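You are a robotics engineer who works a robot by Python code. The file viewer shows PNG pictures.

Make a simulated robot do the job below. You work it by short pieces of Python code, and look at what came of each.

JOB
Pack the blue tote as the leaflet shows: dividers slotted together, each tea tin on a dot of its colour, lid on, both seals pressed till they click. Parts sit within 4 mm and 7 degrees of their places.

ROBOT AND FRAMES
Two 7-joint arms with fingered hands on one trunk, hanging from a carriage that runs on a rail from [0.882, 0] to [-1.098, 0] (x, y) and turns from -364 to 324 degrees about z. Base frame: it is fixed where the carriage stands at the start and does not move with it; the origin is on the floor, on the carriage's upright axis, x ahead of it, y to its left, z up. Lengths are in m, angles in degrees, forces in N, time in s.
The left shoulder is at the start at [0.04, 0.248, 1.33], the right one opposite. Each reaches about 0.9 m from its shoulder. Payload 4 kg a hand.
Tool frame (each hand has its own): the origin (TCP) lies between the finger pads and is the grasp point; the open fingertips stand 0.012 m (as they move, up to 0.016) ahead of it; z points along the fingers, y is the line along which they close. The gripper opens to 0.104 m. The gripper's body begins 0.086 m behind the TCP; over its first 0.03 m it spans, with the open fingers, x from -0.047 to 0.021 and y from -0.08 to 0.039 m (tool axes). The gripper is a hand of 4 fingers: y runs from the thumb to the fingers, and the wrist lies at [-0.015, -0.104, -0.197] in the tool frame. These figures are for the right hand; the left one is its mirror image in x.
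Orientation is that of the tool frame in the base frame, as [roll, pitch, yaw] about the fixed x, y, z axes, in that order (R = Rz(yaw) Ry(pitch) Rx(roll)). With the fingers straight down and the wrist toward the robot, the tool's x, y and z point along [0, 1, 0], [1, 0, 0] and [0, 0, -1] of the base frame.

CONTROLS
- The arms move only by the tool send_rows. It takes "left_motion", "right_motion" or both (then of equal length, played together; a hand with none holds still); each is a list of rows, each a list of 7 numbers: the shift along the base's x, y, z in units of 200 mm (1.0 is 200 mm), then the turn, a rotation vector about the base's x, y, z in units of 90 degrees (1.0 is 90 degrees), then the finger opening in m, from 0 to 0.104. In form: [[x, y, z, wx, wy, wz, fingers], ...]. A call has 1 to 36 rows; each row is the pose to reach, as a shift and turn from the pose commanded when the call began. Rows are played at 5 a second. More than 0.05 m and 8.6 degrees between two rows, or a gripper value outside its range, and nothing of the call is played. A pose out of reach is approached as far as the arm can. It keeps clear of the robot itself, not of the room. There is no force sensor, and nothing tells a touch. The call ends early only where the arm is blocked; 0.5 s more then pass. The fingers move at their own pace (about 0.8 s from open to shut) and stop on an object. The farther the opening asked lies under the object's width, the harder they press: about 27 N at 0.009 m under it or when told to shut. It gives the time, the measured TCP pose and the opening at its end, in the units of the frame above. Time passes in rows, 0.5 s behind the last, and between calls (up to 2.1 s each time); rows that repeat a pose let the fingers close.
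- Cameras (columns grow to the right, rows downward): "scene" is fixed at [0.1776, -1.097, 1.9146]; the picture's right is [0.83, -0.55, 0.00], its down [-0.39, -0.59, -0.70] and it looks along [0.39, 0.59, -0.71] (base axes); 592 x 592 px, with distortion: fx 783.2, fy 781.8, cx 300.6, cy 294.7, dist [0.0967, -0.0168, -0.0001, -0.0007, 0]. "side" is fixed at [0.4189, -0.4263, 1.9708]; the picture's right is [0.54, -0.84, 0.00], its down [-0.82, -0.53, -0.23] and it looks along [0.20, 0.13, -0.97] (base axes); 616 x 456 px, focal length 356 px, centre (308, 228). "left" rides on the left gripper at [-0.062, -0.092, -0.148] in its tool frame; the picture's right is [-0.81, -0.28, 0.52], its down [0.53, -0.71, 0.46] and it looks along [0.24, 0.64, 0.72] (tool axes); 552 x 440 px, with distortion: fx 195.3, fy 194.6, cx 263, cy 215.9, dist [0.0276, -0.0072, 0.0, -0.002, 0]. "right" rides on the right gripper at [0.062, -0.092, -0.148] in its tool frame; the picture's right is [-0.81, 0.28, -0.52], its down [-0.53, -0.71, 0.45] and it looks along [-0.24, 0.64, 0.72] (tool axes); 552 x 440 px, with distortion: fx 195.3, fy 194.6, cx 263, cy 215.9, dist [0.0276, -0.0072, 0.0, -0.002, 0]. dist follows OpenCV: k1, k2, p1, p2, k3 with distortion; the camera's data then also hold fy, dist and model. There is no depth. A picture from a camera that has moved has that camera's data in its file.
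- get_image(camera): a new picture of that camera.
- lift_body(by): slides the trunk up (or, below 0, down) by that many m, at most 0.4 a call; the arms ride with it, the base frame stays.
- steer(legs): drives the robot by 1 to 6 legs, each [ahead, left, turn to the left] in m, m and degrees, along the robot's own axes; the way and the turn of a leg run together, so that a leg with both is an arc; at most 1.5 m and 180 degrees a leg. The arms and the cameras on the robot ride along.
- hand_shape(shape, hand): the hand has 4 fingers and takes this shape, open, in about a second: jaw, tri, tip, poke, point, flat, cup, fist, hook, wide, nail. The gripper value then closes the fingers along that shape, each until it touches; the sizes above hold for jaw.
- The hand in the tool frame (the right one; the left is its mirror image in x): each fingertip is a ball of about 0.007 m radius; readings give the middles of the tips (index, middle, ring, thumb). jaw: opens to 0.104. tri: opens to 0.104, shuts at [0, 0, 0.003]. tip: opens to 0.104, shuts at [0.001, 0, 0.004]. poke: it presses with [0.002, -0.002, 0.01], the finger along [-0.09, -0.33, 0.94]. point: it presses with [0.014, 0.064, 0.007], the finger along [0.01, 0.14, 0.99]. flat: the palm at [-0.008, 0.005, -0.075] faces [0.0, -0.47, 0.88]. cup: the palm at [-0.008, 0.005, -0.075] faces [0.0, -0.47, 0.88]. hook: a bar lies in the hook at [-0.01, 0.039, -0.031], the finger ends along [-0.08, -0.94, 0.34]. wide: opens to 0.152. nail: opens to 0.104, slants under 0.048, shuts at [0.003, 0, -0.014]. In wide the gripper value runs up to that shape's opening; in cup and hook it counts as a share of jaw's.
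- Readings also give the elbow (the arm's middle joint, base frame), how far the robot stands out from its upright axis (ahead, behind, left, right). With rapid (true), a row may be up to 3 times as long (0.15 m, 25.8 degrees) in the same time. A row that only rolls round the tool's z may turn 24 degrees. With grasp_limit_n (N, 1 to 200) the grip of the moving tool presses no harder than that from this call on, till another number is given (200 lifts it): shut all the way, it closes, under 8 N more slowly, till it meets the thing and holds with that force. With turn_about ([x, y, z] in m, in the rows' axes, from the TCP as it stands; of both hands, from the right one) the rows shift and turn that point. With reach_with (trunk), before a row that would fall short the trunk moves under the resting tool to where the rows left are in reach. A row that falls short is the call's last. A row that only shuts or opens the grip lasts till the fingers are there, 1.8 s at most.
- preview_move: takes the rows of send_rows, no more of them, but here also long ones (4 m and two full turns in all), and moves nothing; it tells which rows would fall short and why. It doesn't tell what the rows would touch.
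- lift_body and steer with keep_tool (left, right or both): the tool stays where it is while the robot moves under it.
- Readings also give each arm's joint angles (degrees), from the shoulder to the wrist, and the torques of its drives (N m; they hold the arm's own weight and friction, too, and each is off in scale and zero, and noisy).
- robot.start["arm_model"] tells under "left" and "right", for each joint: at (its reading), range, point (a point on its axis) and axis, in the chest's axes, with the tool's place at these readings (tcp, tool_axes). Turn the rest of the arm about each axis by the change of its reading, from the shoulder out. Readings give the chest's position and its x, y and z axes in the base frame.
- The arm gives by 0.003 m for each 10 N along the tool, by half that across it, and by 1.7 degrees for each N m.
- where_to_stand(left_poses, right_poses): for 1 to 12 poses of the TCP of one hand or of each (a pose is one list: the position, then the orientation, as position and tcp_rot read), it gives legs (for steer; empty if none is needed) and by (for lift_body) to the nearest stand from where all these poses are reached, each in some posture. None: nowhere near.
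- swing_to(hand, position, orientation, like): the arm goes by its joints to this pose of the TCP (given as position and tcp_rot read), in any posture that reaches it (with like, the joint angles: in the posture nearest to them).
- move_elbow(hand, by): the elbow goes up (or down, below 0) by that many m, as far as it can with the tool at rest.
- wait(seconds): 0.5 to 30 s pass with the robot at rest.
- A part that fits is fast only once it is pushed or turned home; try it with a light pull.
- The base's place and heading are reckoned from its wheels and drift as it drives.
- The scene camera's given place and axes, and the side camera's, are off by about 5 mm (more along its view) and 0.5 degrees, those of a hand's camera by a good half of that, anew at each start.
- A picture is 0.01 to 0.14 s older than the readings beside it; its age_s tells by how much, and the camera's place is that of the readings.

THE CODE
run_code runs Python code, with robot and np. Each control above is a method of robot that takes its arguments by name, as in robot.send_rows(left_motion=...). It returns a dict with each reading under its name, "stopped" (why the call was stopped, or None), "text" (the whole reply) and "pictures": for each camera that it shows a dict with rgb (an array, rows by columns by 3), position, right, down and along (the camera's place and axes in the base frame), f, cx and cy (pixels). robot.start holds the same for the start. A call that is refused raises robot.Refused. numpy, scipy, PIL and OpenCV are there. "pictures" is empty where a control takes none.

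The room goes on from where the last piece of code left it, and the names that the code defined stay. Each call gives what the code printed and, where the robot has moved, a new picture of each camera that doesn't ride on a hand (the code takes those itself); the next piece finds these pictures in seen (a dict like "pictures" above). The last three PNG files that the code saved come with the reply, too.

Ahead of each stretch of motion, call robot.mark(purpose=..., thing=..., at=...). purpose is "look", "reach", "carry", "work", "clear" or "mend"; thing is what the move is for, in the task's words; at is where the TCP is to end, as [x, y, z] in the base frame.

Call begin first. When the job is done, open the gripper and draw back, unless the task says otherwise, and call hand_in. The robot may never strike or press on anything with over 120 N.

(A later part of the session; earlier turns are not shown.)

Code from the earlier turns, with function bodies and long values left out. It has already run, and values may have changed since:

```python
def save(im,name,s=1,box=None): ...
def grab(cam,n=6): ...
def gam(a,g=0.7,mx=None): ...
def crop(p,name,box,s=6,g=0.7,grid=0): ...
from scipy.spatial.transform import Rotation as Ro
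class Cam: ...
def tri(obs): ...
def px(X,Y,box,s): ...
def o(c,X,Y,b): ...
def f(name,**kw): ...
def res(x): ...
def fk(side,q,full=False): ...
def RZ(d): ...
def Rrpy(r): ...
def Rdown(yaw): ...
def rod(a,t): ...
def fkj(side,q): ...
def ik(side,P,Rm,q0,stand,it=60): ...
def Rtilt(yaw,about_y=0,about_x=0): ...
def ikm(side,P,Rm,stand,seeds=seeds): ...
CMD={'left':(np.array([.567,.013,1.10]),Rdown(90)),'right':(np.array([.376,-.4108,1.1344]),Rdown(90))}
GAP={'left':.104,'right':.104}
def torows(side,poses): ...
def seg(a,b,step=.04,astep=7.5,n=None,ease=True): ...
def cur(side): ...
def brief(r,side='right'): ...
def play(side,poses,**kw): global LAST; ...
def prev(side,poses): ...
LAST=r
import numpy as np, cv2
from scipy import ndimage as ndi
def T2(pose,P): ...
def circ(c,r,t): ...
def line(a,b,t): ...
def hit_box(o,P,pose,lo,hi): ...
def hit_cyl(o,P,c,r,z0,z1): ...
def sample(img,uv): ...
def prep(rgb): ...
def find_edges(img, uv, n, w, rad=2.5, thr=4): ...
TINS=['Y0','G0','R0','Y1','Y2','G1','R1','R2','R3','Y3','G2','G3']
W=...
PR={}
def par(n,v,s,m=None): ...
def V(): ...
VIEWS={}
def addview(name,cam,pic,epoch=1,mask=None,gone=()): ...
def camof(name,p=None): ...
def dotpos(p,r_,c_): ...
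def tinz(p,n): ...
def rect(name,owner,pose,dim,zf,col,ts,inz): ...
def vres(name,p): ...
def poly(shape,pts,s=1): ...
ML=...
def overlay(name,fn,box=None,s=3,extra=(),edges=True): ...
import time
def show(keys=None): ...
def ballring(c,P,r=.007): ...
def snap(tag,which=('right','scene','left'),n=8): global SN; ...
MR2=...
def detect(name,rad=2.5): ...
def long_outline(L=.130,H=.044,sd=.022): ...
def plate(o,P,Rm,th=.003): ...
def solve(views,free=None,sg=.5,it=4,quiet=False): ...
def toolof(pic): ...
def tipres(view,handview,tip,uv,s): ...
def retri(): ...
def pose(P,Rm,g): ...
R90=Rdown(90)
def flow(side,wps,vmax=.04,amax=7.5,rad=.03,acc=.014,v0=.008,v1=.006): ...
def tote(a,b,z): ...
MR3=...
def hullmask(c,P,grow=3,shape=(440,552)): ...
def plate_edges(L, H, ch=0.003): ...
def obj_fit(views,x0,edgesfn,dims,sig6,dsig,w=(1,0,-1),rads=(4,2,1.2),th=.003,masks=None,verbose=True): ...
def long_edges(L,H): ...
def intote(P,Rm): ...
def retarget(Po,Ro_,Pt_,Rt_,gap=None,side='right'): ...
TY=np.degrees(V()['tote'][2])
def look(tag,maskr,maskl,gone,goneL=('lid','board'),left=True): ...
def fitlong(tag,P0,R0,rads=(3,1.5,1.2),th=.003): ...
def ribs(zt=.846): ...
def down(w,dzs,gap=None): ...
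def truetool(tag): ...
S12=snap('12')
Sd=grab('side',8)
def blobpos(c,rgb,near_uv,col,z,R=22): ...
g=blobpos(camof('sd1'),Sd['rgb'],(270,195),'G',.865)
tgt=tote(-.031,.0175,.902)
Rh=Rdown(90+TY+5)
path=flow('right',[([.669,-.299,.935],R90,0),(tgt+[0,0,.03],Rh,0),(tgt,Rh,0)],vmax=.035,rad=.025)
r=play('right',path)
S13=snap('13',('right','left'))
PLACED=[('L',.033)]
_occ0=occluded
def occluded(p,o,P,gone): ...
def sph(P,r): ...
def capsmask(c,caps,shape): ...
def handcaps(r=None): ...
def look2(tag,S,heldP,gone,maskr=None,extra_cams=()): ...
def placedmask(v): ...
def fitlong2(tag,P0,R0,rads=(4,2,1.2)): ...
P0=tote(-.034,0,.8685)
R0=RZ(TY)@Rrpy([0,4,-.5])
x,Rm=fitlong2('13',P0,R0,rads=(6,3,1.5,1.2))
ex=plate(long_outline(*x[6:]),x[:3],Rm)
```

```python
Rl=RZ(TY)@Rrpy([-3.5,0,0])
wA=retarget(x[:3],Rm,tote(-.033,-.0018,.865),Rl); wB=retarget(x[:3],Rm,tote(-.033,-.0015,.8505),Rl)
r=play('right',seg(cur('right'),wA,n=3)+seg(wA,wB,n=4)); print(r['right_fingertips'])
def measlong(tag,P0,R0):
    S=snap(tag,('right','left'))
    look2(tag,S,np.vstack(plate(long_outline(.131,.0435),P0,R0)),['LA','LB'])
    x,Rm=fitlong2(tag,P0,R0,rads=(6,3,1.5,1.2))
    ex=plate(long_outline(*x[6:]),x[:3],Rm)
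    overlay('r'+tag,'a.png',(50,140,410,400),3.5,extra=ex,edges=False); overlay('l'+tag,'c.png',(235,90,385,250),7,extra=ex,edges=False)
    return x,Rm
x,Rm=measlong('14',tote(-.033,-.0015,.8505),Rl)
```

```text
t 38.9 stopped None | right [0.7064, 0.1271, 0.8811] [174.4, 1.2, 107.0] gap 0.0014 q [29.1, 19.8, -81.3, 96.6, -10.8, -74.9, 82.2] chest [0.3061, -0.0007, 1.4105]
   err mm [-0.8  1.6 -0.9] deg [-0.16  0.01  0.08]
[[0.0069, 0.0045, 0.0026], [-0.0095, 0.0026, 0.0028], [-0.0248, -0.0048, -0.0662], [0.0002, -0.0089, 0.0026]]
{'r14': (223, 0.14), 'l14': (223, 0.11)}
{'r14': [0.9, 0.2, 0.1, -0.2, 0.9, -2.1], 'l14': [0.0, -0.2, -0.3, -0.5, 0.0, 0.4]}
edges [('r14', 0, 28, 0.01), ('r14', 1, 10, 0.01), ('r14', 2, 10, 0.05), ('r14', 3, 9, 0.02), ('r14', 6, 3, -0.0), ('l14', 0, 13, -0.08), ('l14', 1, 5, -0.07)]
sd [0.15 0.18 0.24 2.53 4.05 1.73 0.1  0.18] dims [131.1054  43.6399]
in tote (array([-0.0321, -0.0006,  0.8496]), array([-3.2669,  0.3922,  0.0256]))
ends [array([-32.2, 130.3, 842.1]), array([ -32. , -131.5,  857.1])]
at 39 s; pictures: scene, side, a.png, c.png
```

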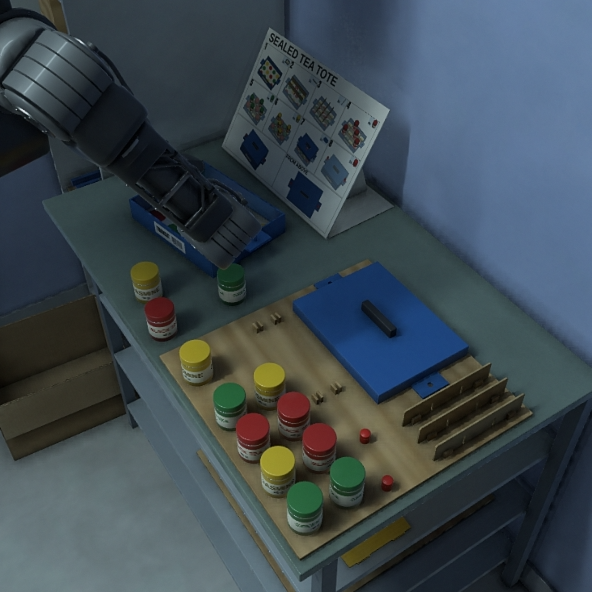

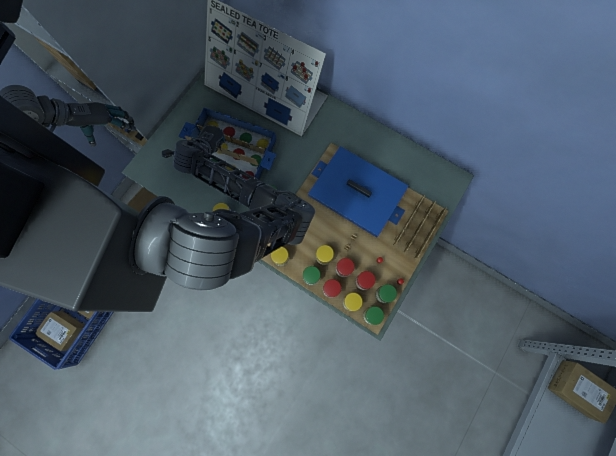

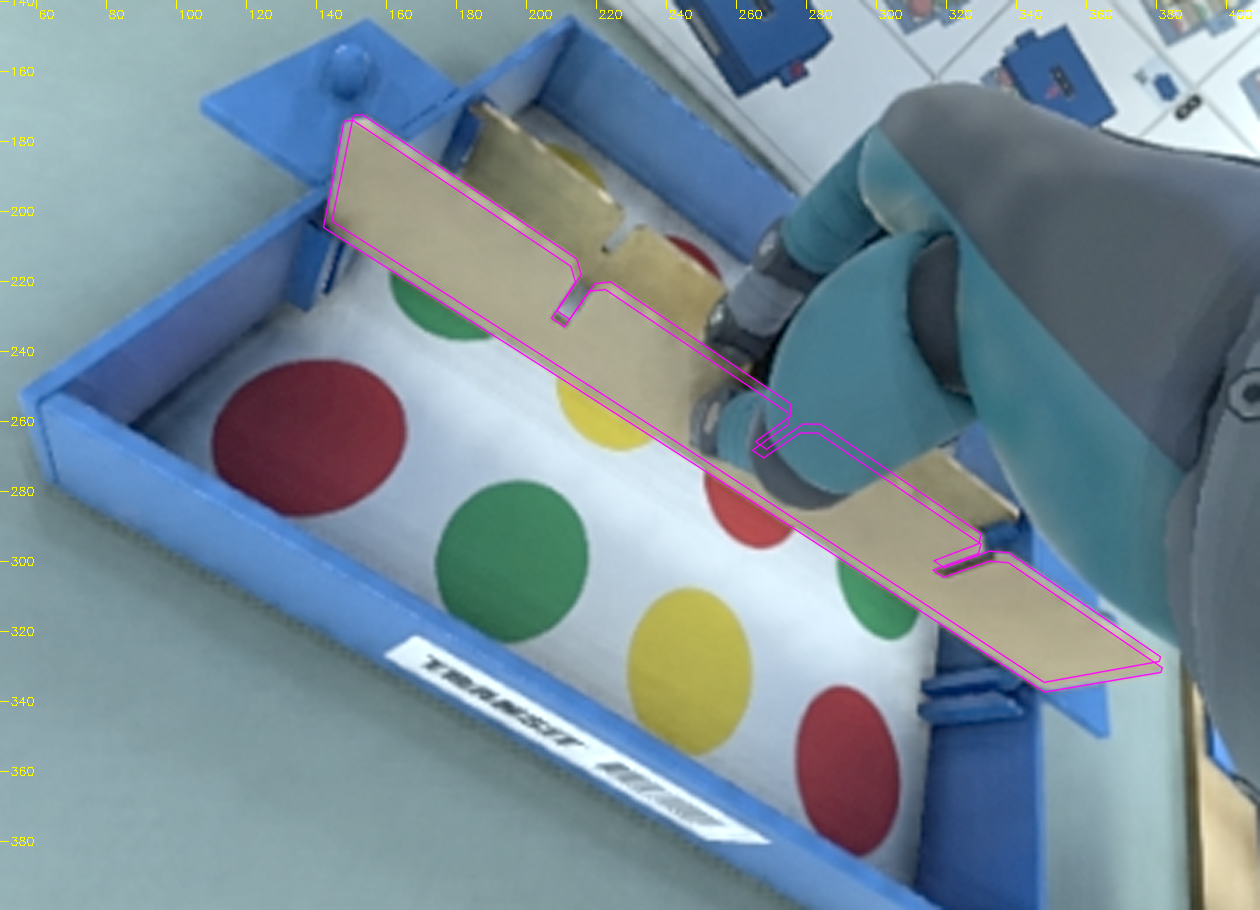

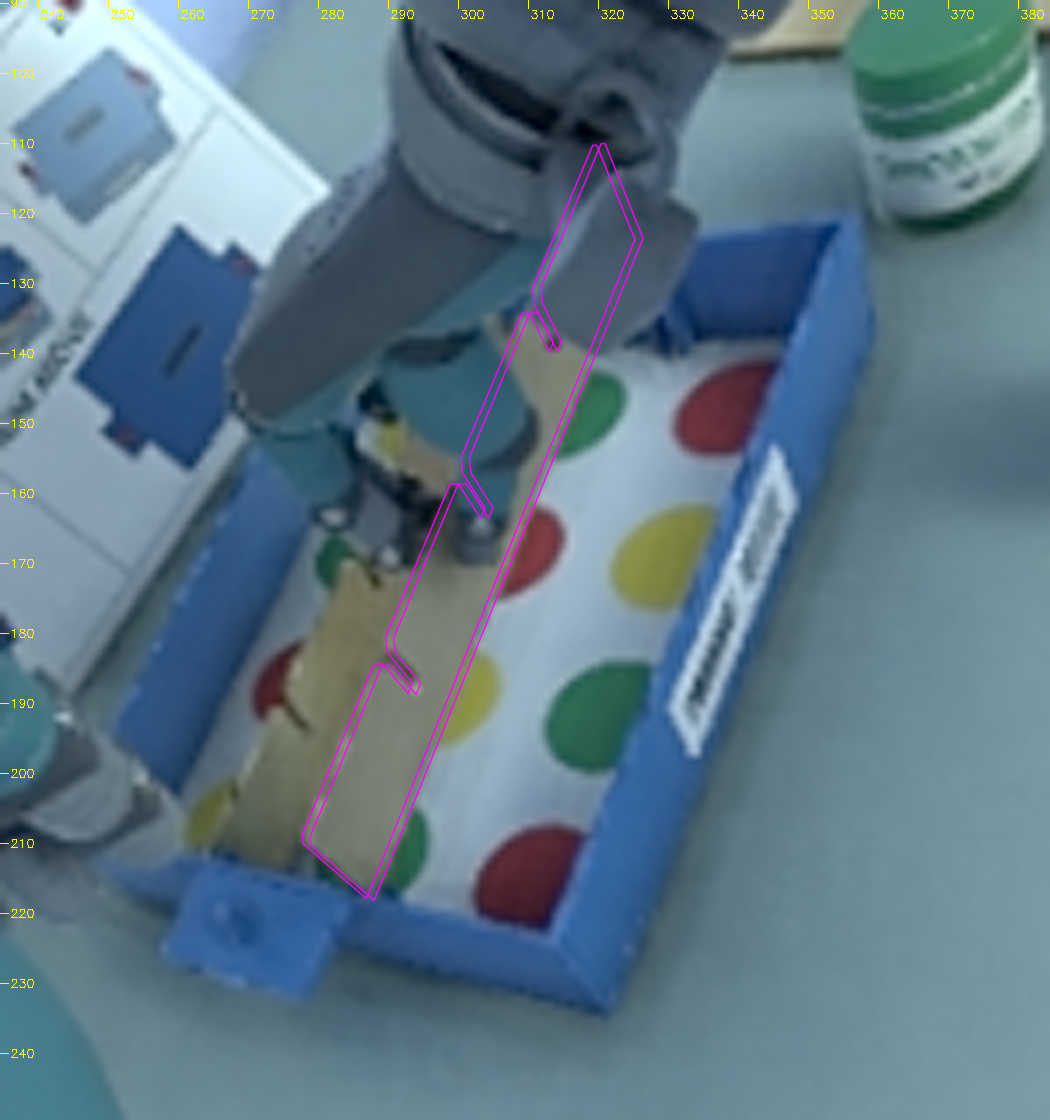

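```python
w1=retarget(x[:3],Rm,tote(-.0329,.0004,.849),RZ(TY)@Rrpy([-2.8,0,0]))
w2=retarget(x[:3],Rm,tote(-.033,.0006,.8435),RZ(TY)@Rrpy([-1,0,0]))
w=retarget(x[:3],Rm,tote(-.033,.0002,.839),RZ(TY))
r=play('right',[w1]+seg(w1,w2,n=3)+seg(w2,w,n=2))
x,Rm=measlong('15',tote(-.033,0,.839),RZ(TY))
ok=abs(intote(x[:3],Rm)[1][0])<.8 and abs(intote(x[:3],Rm)[1][2])<.45 and abs(intote(x[:3],Rm)[0][0]+.033)<.001
print(ok)
if ok:
    w=retarget(x[:3],Rm,tote(-.033,0,.8055),RZ(TY))
    a=cur('right'); r=play('right',[seg(a,w,n=100)[i] for i in(14,34,56,76,91,99)])
    x,Rm=measlong('16',tote(-.033,0,.806),RZ(TY))
    overlay('r16','a.png',(50,100,410,400),3.5,edges=False)
```

```text
t 40.6 stopped None | right [0.7066, 0.1233, 0.8721] [173.8, -2.0, 106.8] gap 0.001 q [27.7, 21.3, -81.0, 96.4, -12.3, -70.8, 85.0] chest [0.3061, -0.0007, 1.4104]
   err mm [ 0.3 -1.  -0.3] deg [-0.21  0.09 -0.08]
{'r15': (181, 0.14), 'l15': (209, 0.11)}
{'r15': [-0.4, -1.1, -0.2, 0.2, -0.3, -1.0], 'l15': [-0.3, 0.2, -0.5, -0.6, 0.0, 0.3]}
edges [('r15', 0, 28, 0.03), ('r15', 1, 10, 0.0), ('r15', 2, 10, -0.04), ('r15', 3, 9, 0.03), ('r15', 6, 3, -0.02), ('l15', 0, 17, -0.08), ('l15', 1, 6, -0.02)]
sd [0.14 0.17 0.24 2.41 4.03 1.64 0.1  0.18] dims [131.1036  43.6115]
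in tote (array([-0.0331, -0.0004,  0.8392]), array([ 0.0907,  0.1724, -0.1518]))
ends [array([-32.8, 130.7, 839.4]), array([ -33.5, -131.5,  839. ])]
True
t 42.3 stopped None | right [0.7065, 0.1245, 0.8376] [174.0, -2.2, 106.9] gap 0.0004 q [26.8, 19.4, -82.3, 90.0, -14.4, -66.5, 87.7] chest [0.3061, -0.0007, 1.411]
   err mm [ 0.3 -0.2 -1.1] deg [-0.02  0.53 -0.13]
{'r16': (181, 0.19), 'l16': (162, 0.14)}
{'r16': [-0.0, -0.5, -0.4, -0.4, -0.1, -0.5], 'l16': [-0.2, 0.1, -0.5, -0.4, -0.1, 0.3]}
edges [('r16', 0, 33, 0.01), ('r16', 1, 10, -0.0), ('r16', 2, 10, 0.03), ('r16', 3, 9, -0.01), ('r16', 4, 4, -0.0), ('r16', 6, 9, -0.03), ('l16', 0, 17, -0.3), ('l16', 6, 8, -0.05)]
sd [0.19 0.34 0.38 4.6  4.29 3.34 0.1  0.19] dims [131.0882  43.6851]
in tote (array([-0.0322, -0.0037,  0.8043]), array([0.3081, 0.8338, 0.227 ]))
ends [array([-32.8, 127.4, 805. ]), array([ -31.7, -134.7,  803.6])]
at 42 s; pictures: scene, side, c.png, a.png
```

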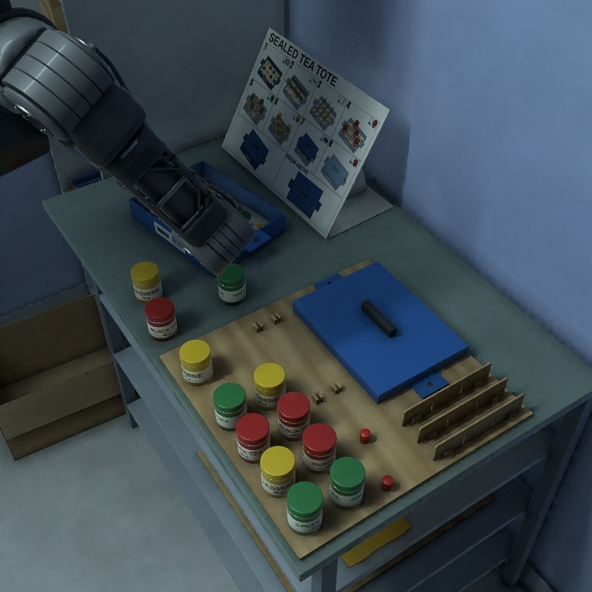

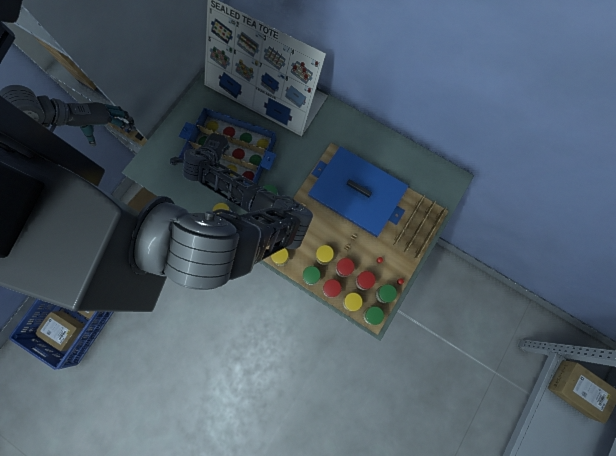

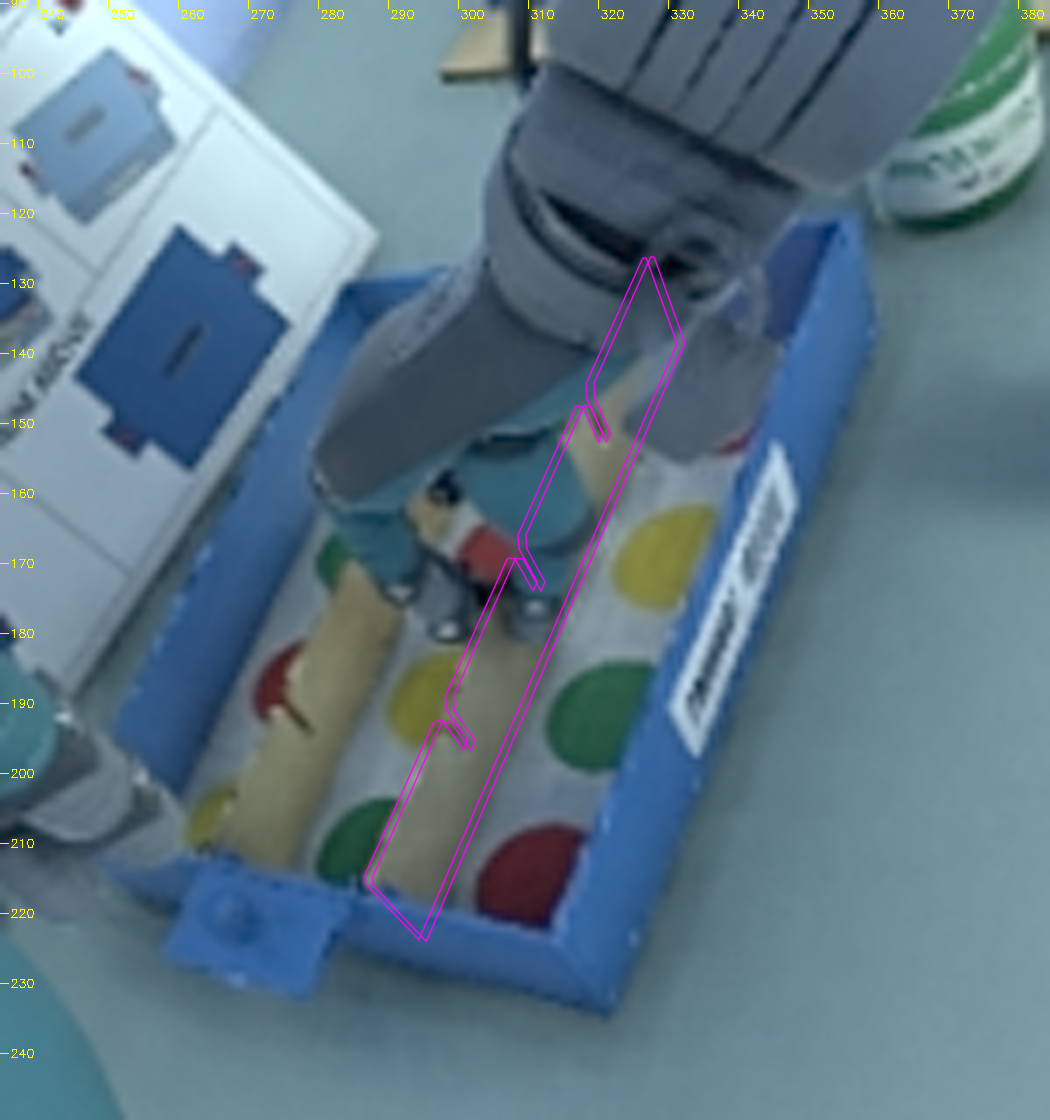

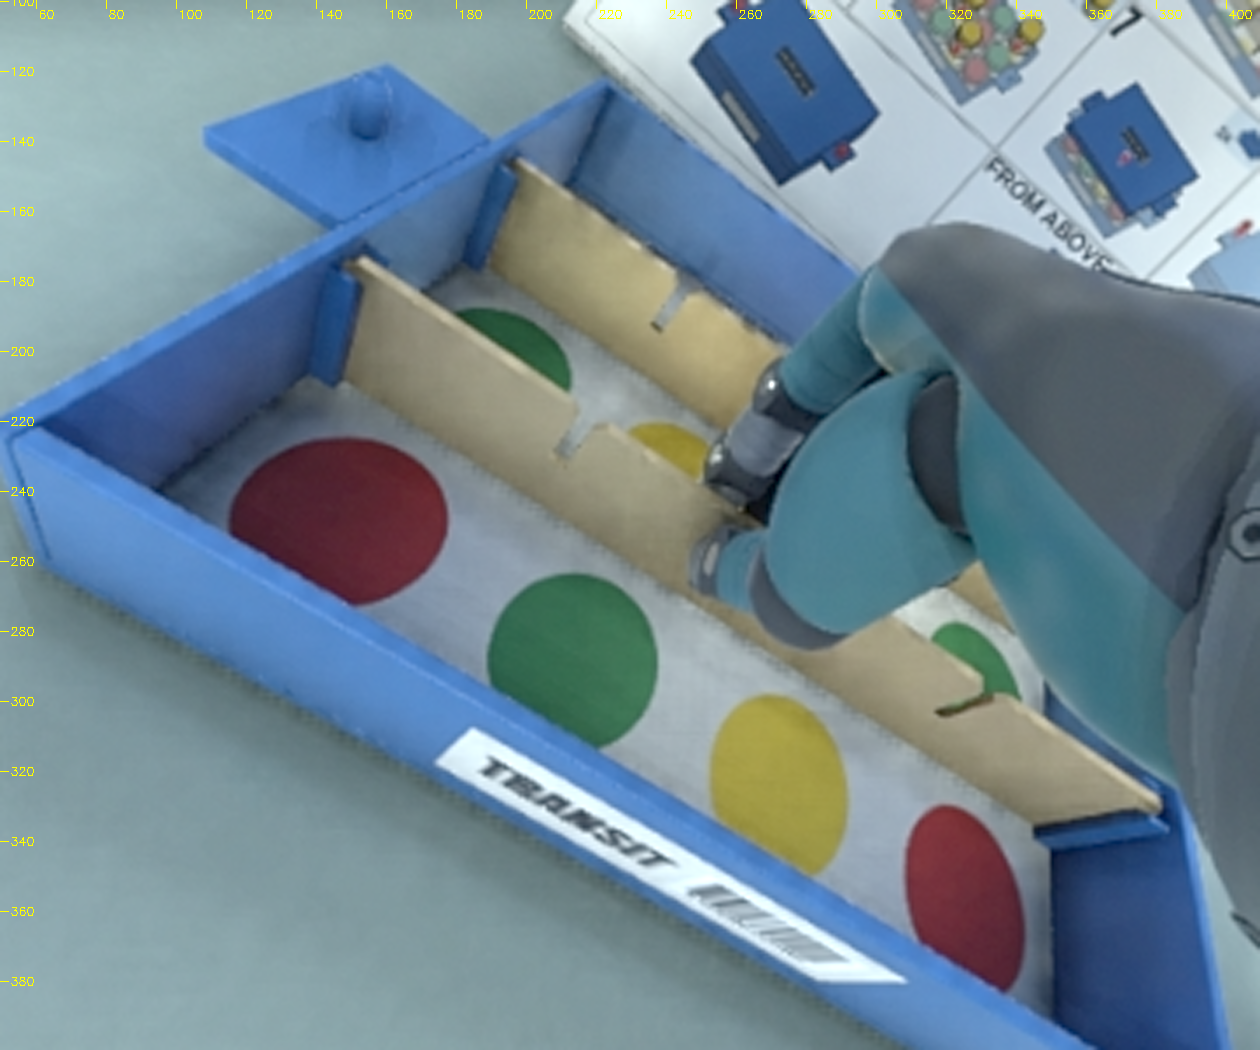

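```python
PLACED=[('L',.033),('L',-.033)]
q0=np.array(LAST['right_joint angles'])
def chk(path,q,stand,verbose=False):
    worst=(99,0); 
    for P,Rm,g_ in path:
        q,e,m=ik('right',P,Rm,q,stand,14)
        if verbose: print(np.round(P,3),np.round(q),round(e,1),round(m))
        worst=(min(worst[0],round(m)),max(worst[1],round(e,1)))
    return q,worst
for tilt in (20,25,30):
  for z in (1.26,1.29,1.32):
    st=(.306,15,z); out=[]
    for y in(-.542,-.622):
        q,e,m=ikm('right',[.852,y,.84],Rtilt(180,-tilt),st); out.append((round(e),round(m),round(q[3])))
    a=pose([.852,-.622,.93],Rtilt(180,-tilt),0); b=pose([.82,-.15,.935],Rtilt(187,-tilt),0); c_=pose(tote(0,.066,.92),Rtilt(180+TY,-tilt),0); d=pose(tote(0,.066,.84),Rtilt(180+TY,-tilt),0)
    q,w_=chk([a]+seg(a,b)+seg(b,c_)+seg(c_,d),q,st)
    print(tilt,z,out,w_,np.round(q))
c=camof('l16')
for dz in(0,-.09,-.12,-.15):
    cc=c.adj(np.r_[c.R.T@[0,0,dz],0,0,0]); print(dz,np.round(cc.proj(np.array([tote(a,b,z) for a,b,z in[(.1,.066,.9),(.1,.066,.853),(-.1,.066,.9),(-.1,.066,.853),(.1,-.066,.9),(-.1,-.066,.9)]]))).tolist())
retri()
```

```text
20 1.26 [(0, 54, 60), (0, 25, 27)] (19, 0) [  25.   17.  -53.  103. -145.   62.  142.]
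20 1.29 [(0, 54, 56), (3, 0, 2)] (0, np.float64(546.5)) [ 80. -23. -63.   2. -65.  68.  51.]
20 1.32 [(0, 47, 49), (24, 21, 23)] (17, 0) [  20.   15.  -52.   95. -147.   55.  136.]
25 1.26 [(0, 59, 64), (0, 32, 34)] (0, np.float64(266.5)) [-66. 147.  45. 115.   7. -30.  65.]
25 1.29 [(0, 57, 59), (0, 20, 22)] (11, 0) [  16.   14.  -49.  101. -153.   57.  135.]
25 1.32 [(0, 51, 53), (15, 21, 23)] (10, 0) [  14.   13.  -48.   97. -154.   54.  132.]
30 1.26 [(0, 57, 66), (0, 37, 39)] (0, np.float64(275.8)) [-66. 147.  44. 117.   1. -36.  66.]
30 1.29 [(0, 59, 61), (0, 27, 29)] (0, np.float64(310.2)) [-66. 147.  42. 116.  -4. -38.  71.]
30 1.32 [(0, 54, 56), (6, 20, 22)] (4, 0) [   9.   10.  -45.   98. -160.   51.  127.]
0 [[245.0, 176.0], [255.0, 186.0], [318.0, 181.0], [325.0, 194.0], [266.0, 136.0], [341.0, 127.0]]
-0.09 [[220.0, 151.0], [234.0, 165.0], [300.0, 147.0], [310.0, 166.0], [247.0, 106.0], [329.0, 85.0]]
-0.12 [[211.0, 141.0], [226.0, 156.0], [292.0, 132.0], [304.0, 154.0], [239.0, 95.0], [324.0, 67.0]]
-0.15 [[200.0, 130.0], [216.0, 147.0], [282.0, 114.0], [296.0, 141.0], [230.0, 82.0], [318.0, 46.0]]
eR1 [804.6 -46.6 851.8]; eR2 [745.8 -59.  849.2]; eL1 [736.2 285.  853. ]; eL2 [678.  273.  850.1]; holeL [ 851.7 -192.6  813.6]; holeR [ 852.7 -500.   813.3]; s0 [ 687.6 -527.2  827.4]; s1 [ 663.7 -617.4  828.2]; LA_l [ 668.6 -188.7  852.3]; LB_l [ 707.9 -188.2  852.2]; LA_r [ 668.2 -447.6  850.2]; LB_r [ 708.2 -447.3  850.4]; LA_s0 [ 667.6 -250.4  851.8]; LA_s1 [ 667.7 -315.8  851.7]; LA_s2 [ 667.6 -382.3  851.2]; LB_s0 [ 707.8 -250.4  851.6]; LB_s1 [ 707.5 -316.6  852.5]; LB_s2 [ 707.7 -382.7  851.5]; SA_f [ 949.8 -541.9  851.8]; SB_f [ 949.7 -581.4  852.3]; SC_f [ 949.9 -621.3  851.8]; SA_n [ 753.7 -540.9  850.5]; SB_n [ 754.4 -580.2  850. ]; SC_n [ 754.6 -619.9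  849.1]; SA_fb [ 952.6 -542.3  812. ];
at 42 s; pictures: none, as the robot has not moved
```

```python
P,Rc,_=cur('right'); RS=Rtilt(180,-25)
GAP['right']=.024
pathA=flow('right',[(P+[0,0,.065],Rc,.024),([.80,-.17,.97],Rtilt(145,-12),.024),([.851,-.541,1.015],RS,.024)],vmax=.045,amax=8,rad=.04)
GAP['right']=0
print(len(pathA)); rr=prev('right',pathA)
q,w_=chk(pathA,np.array(LAST['right_joint angles']),(.306,15,1.41),True)
```

```text
19
every row is in reach
right fingertips at the last pose, as now bent (base frame): [[0.846, -0.537, 1.009], [0.859, -0.538, 1.015], [0.846, -0.545, 1.085], [0.852, -0.55, 1.013]]
[0.706 0.125 0.854] [ 23.  20. -77.  93. -16. -67.  83.] 0.0 43
[0.706 0.124 0.883] [ 21.  20. -72.  98. -16. -70.  77.] 0.0 43
[0.715 0.098 0.91 ] [ 19.  25. -69. 106. -13. -71.  70.] 0.0 38
[0.728 0.057 0.919] [ 18.  33. -66. 111.  -8. -67.  63.] 0.0 33
[0.741 0.015 0.928] [ 18.  41. -63. 115.  -3. -62.  56.] 0.0 29
[ 0.755 -0.027  0.938] [ 18.  49. -61. 118.   4. -57.  50.] 0.0 26
[ 0.768 -0.069  0.947] [ 19.  57. -60. 120.  11. -51.  43.] 0.0 24
[ 0.781 -0.111  0.957] [ 20.  65. -59. 121.  19. -44.  35.] 0.0 23
[ 0.794 -0.153  0.966] [ 22.  72. -59. 120.  28. -37.  25.] 0.0 24
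[ 0.804 -0.196  0.973] [ 23.  79. -60. 119.  38. -28.  14.] 0.0 25
[ 0.81  -0.241  0.979] [ 23.  85. -61. 117.  50. -20.  -2.] 0.0 27
[ 0.816 -0.285  0.984] [ 22.  90. -62. 113.  79. -13. -33.] 0.0 31
[ 0.822 -0.329  0.989] [ 24.  94. -65. 108. 123. -13. -81.] 0.0 36
[ 0.828 -0.373  0.995] [  34.   96.  -75.  103.  146.  -20. -109.] 0.0 18
[ 0.834 -0.418  1.   ] [  41.   97.  -82.   95.  155.  -29. -123.] 0.0 9
[ 0.84  -0.462  1.005] [  46.   96.  -86.   87.  159.  -38. -133.] 0.0 5
[ 0.846 -0.502  1.01 ] [  48.   95.  -88.   78.  161.  -47. -140.] 0.0 3
[ 0.849 -0.528  1.013] [  47.   93.  -87.   71.  163.  -53. -144.] 0.0 1
[ 0.851 -0.541  1.015] [  44.   92.  -84.   68.  163.  -56. -146.] 0.0 1
at 42 s; pictures: scene, side
```

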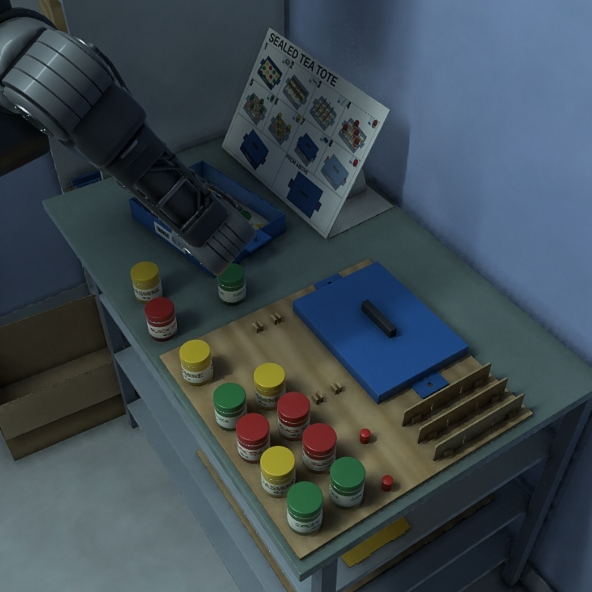

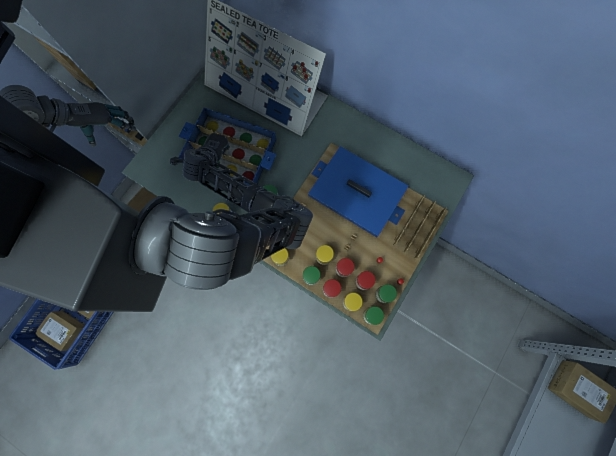

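```python
robot.mark(purpose='clear',thing='second long divider',at=list(P+[0,0,.05]))
r=play('right',[(P,Rc,.024)])
robot.mark(purpose='reach',thing='short divider',at=[.851,-.541,.842])
r=play('right',pathA); print(r['right_elbow'])
def lift(by):
    global LAST
    z0=LAST['chest position'][2]; r=robot.lift_body(by=by); LAST=r; brief(r); dz=r['chest position'][2]-z0
    for s_ in CMD: CMD[s_]=(CMD[s_][0]+[0,0,by],CMD[s_][1])
    print('dz',dz,'left',r['left_position'],'cmd',CMD['right'][0]); return r
if not r['stopped'] and np.linalg.norm(np.array(r['right_position'])-CMD['right'][0])<.005:
    Sd=grab('side',8); crop(Sd,'c.png',(170,95,290,205),9)
    r=lift(-.13)
    S17=snap('17',('right','left','scene'))
    crop(S17['right'],'a.png',(0,0,552,440),2,grid=20); crop(S17['left'],'b.png',(150,0,452,260),4,grid=20)
```

```text
t 43.5 stopped None | right [0.7064, 0.1246, 0.8375] [174.0, -2.2, 106.9] gap 0.0231 q [26.8, 19.4, -82.3, 90.0, -14.4, -66.4, 87.7] chest [0.3061, -0.0007, 1.411]
   err mm [ 0.2 -0.1 -1.2] deg [-0.02  0.53 -0.13]
t 48.1 stopped None | right [0.8497, -0.5422, 1.015] [-179.9, 25.2, -179.9] gap 0.0232 q [58.4, 92.0, -98.0, 67.6, 162.5, -56.3, -146.3] chest [0.306, -0.0007, 1.4103]
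   err mm [-1.3 -1.2  0. ] deg [-0.09 -0.2   0.06]
[0.5079, -0.5407, 1.3949]
t 50.2 stopped None | right [0.8515, -0.5411, 0.8861] [-179.8, 25.2, -179.9] gap 0.0232 q [64.2, 92.0, -103.6, 67.5, 162.0, -56.2, -146.0] chest [0.3065, -0.0007, 1.2809]
dz -0.12940000000000018 left [0.5358, 0.3174, 0.9122] cmd [ 0.851 -0.541  0.885]
at 50 s; pictures: scene, side, c.png, a.png, b.png
```

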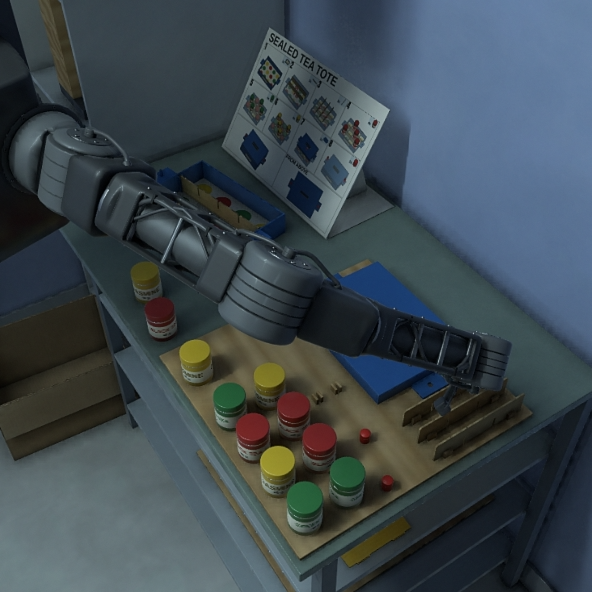

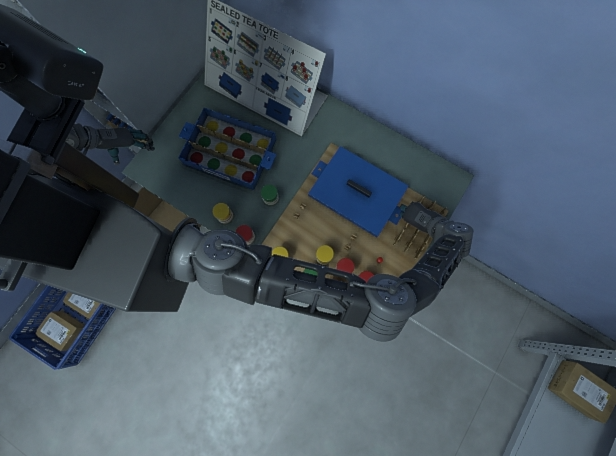

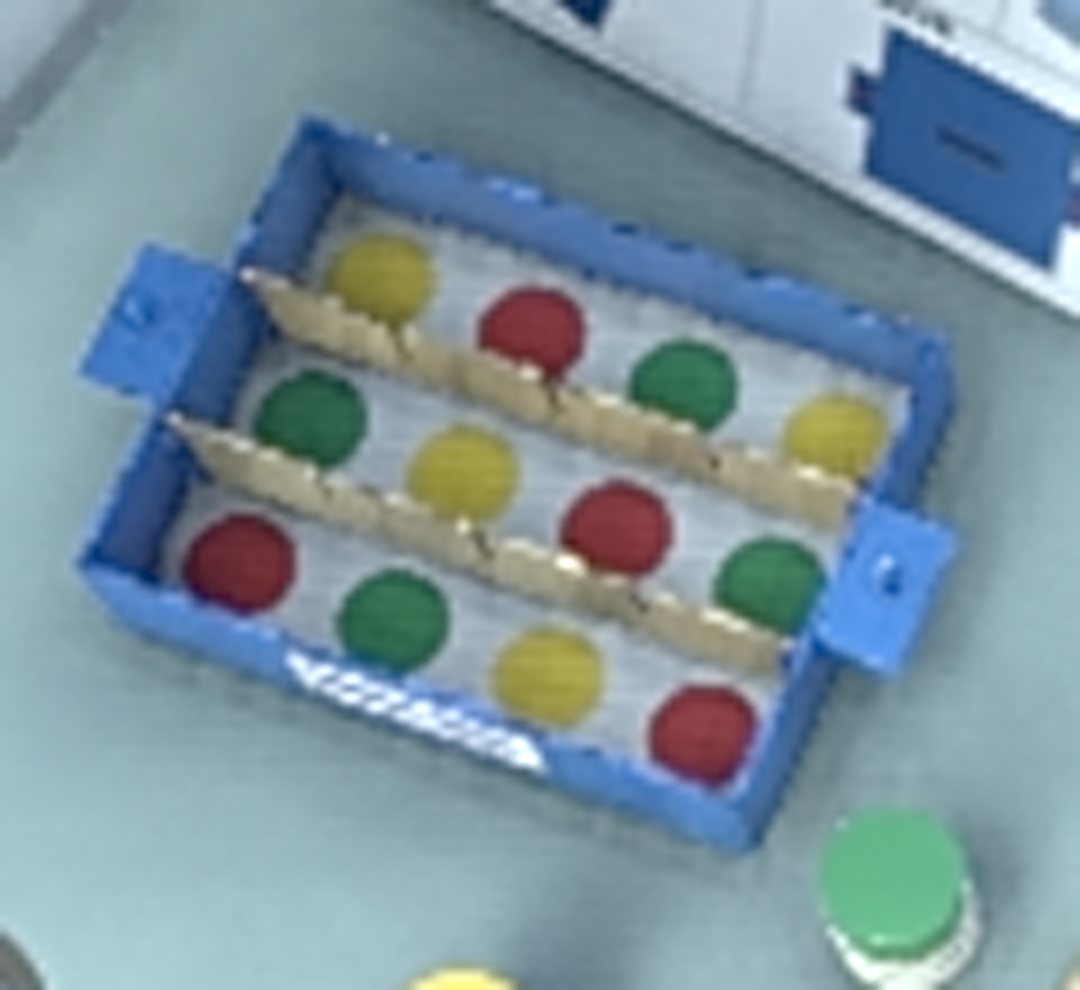

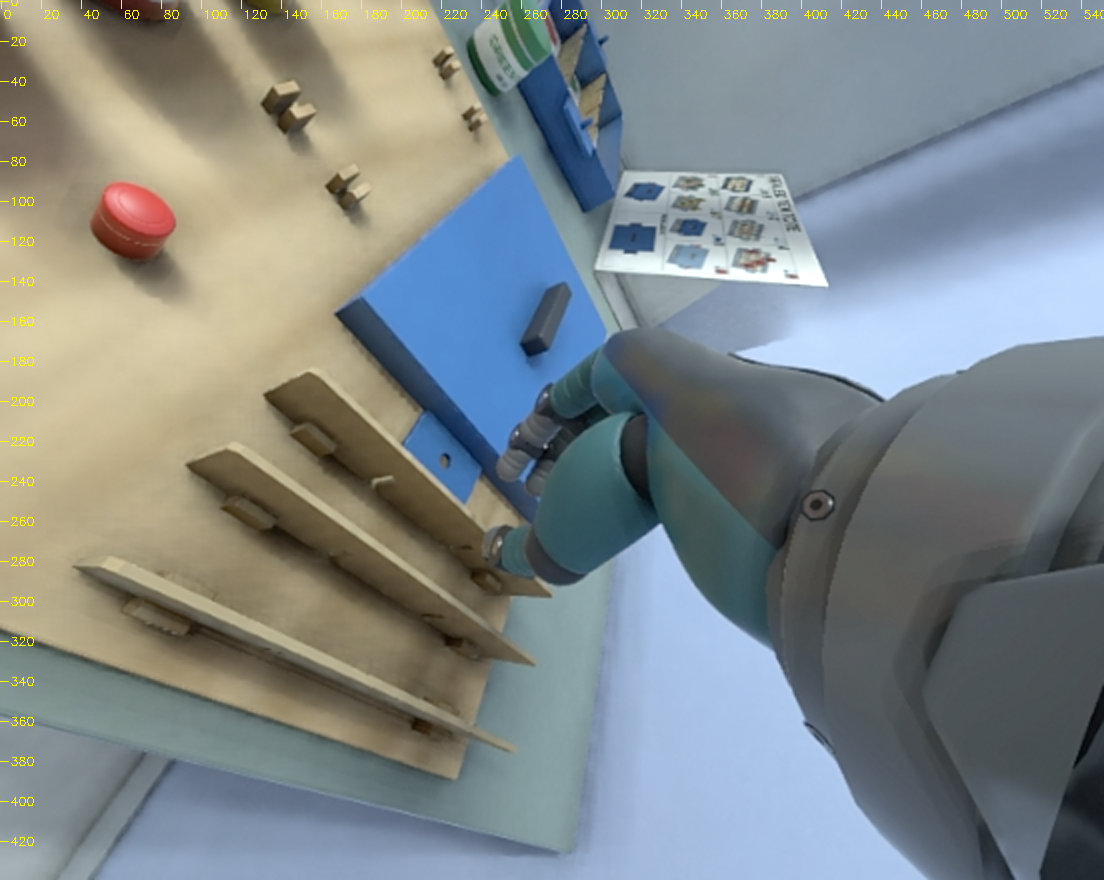

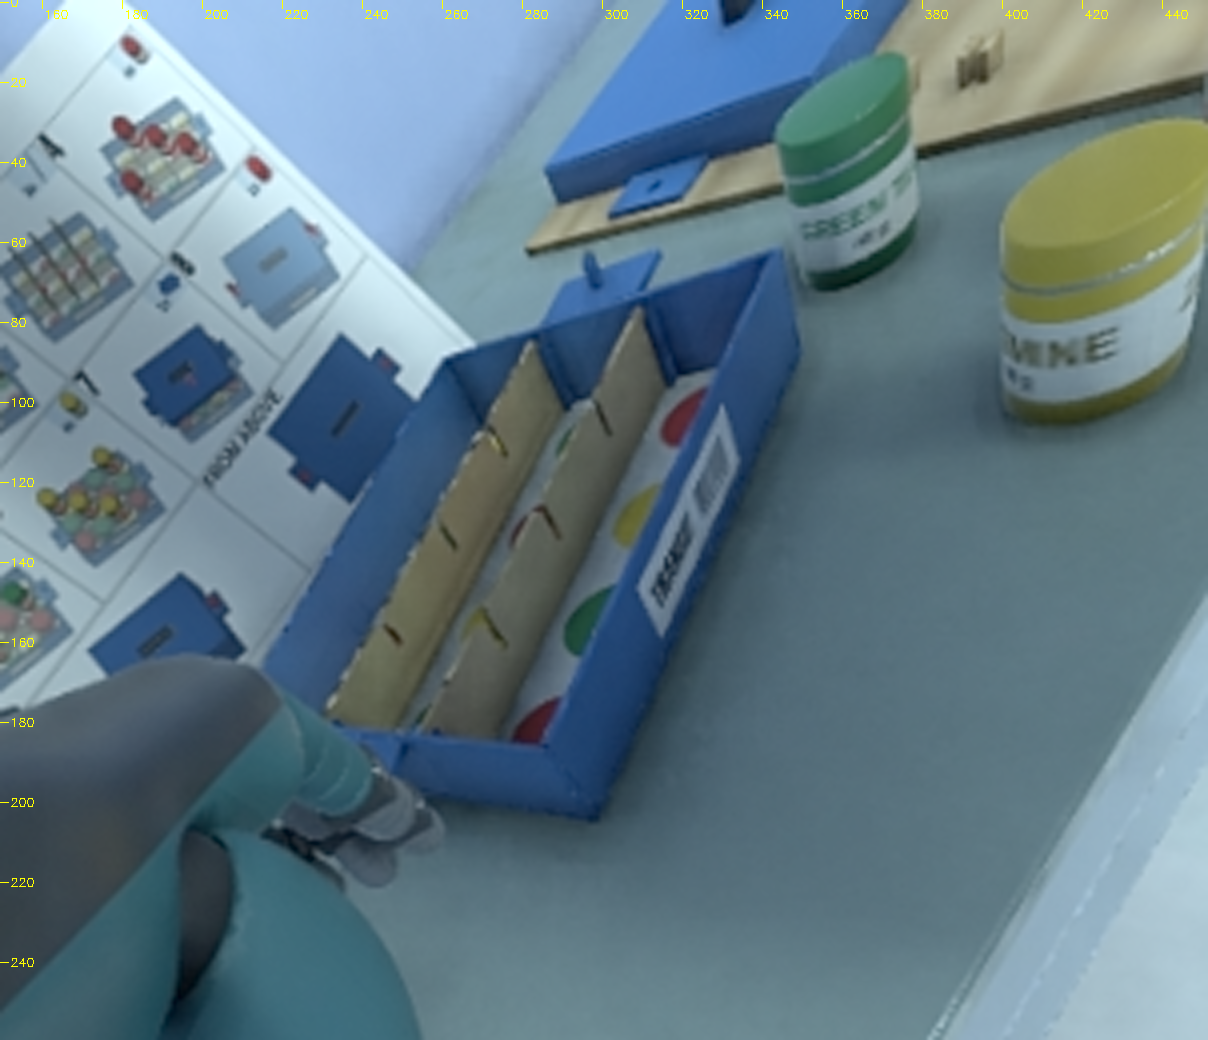

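```python
look2('17',{'right':S17['right'],'left':S17['left']},None,['LA','LB'],maskr=MR2)
addview('sd17','side',Sd,1,None,gone=['LA','LB','lid','board']+[t for t in TINS if t not in('G0','Y0')]); detect('sd17',2)
G=[v for v in VIEWS if v not in('l6','l7','l8','l9','l10','l11','l13','l14','l15','l16')]
for k in PR:
    if k[:2]=='n_': PR[k]['s']=np.array([.0006]*3+[.001]*3)
t0=time.time(); solve(G,it=3); print(time.time()-t0)
show(['c_scene','c_left','c_right','e0','tote','pitch','zt','floor','tdim','lid','ldim','bdim','tin','G0','n_r17','n_l17','n_r12'])
TY=np.degrees(V()['tote'][2]); zb=V()['zt'][0]+V()['bdim'][2]; print(TY,zb,truetool('r17')[0])
def short_outline(L=.098,H=.0436,sd=.022):
    o=[(-L,H-.002),(-L,0)]
    for s_ in(-.033,.033): o+=[(s_-.005,0),(s_-.002,.004),(s_-.002,sd),(s_+.002,sd),(s_+.002,.004),(s_+.005,0)]
    return np.array(o+[(L,0),(L,H-.002),(L-.002,H),(-L+.002,H),(-L,H-.002)])
ex=sum([plate(short_outline(),np.array([.852,y,zb]),RZ(90)) for y in(-.542,-.582,-.622)],[])
overlay('r17','a.png',(25,170,300,400),5,extra=ex,edges=False); overlay('r17','b.png',(25,170,300,400),5,edges=False)
```

```text
{'r17': (152, 0.16), 'l17': (218, 0.1)}
{'r17': [0.6, -0.3, 0.3, -0.3, -0.3, -0.7], 'l17': [-0.4, -0.4, 0.1, 0.6, -0.7, 0.0]}
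{'sc1': (719, 0.08), 'sd1': (795, 0.1), 'l0': (391, 0.09), 'l1': (283, 0.1), 'r0': (548, 0.08), 'l2': (513, 0.1), 'r2': (371, 0.1), 'r3': (100, 0.07), 'r5': (287, 0.07), 'r4': (97, 0.07), 'l5': (352, 0.1), 'r6': (275, 0.07), 'r7': (227, 0.08), 'r8': (221, 0.07), 'r9': (223, 0.07), 'r10': (218, 0.08), 'r11': (196, 0.08), 'r12': (126, 0.05), 'r13': (268, 0.08), 'r14': (223, 0.09), 'r15': (181, 0.08), 'r16': (181, 0.08), 'r17': (152, 0.16), 'l17': (218, 0.12), 'sd17': (351, 0.16)}
1.2739458084106445
c_scene [ 1.47  0.34  2.81  2.97  3.69 -1.79] [1.17 1.12 1.38 0.7  0.71 0.68]
c_left [-0.26  0.59 -0.36  0.55  3.56  2.06] [0.56 0.56 0.82 0.77 0.8  0.72]
c_right [ 3.23  0.7  -0.88 -1.4   0.7  -1.43] [0.35 0.32 0.7  0.57 0.53 0.57]
e0 [ 0.19 -0.53  1.02] [0.54 0.65 0.8 ]
tote [741.6  113.24 203.04] [0.49 0.33 0.71]
pitch [66.03] [0.05]
zt [801.58] [0.65]
floor [4.23] [0.16]
tdim [102.96 135.57  51.13] [0.09 0.12 0.18]
lid [ 853.05 -347.19    0.51] [0.53 0.37 0.9 ]
ldim [102.7  135.79  25.94] [0.15 0.15 0.22]
bdim [240.89 234.51   7.97] [8.81 0.2  0.15]
tin [26.26 66.19] [0.07 0.2 ]
G0 [ 675.09 -107.89] [0.53 0.53]
n_r17 [ 0.37  0.06  0.02 -0.18  0.04 -0.4 ] [0.43 0.5  0.42 0.71 0.77 0.75]
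n_l17 [-0.4  -0.17  0.06  0.39 -0.53 -0.04] [0.41 0.39 0.41 0.69 0.77 0.7 ]
n_r12 [-0.33  0.3  -0.06  0.52 -0.58  0.83] [0.3  0.3  0.26 0.65 0.76 0.67]
11.633445136736126 0.8095532242821303 [ 0.8521 -0.5425  0.8856]
at 50 s; pictures: a.png, b.png
```

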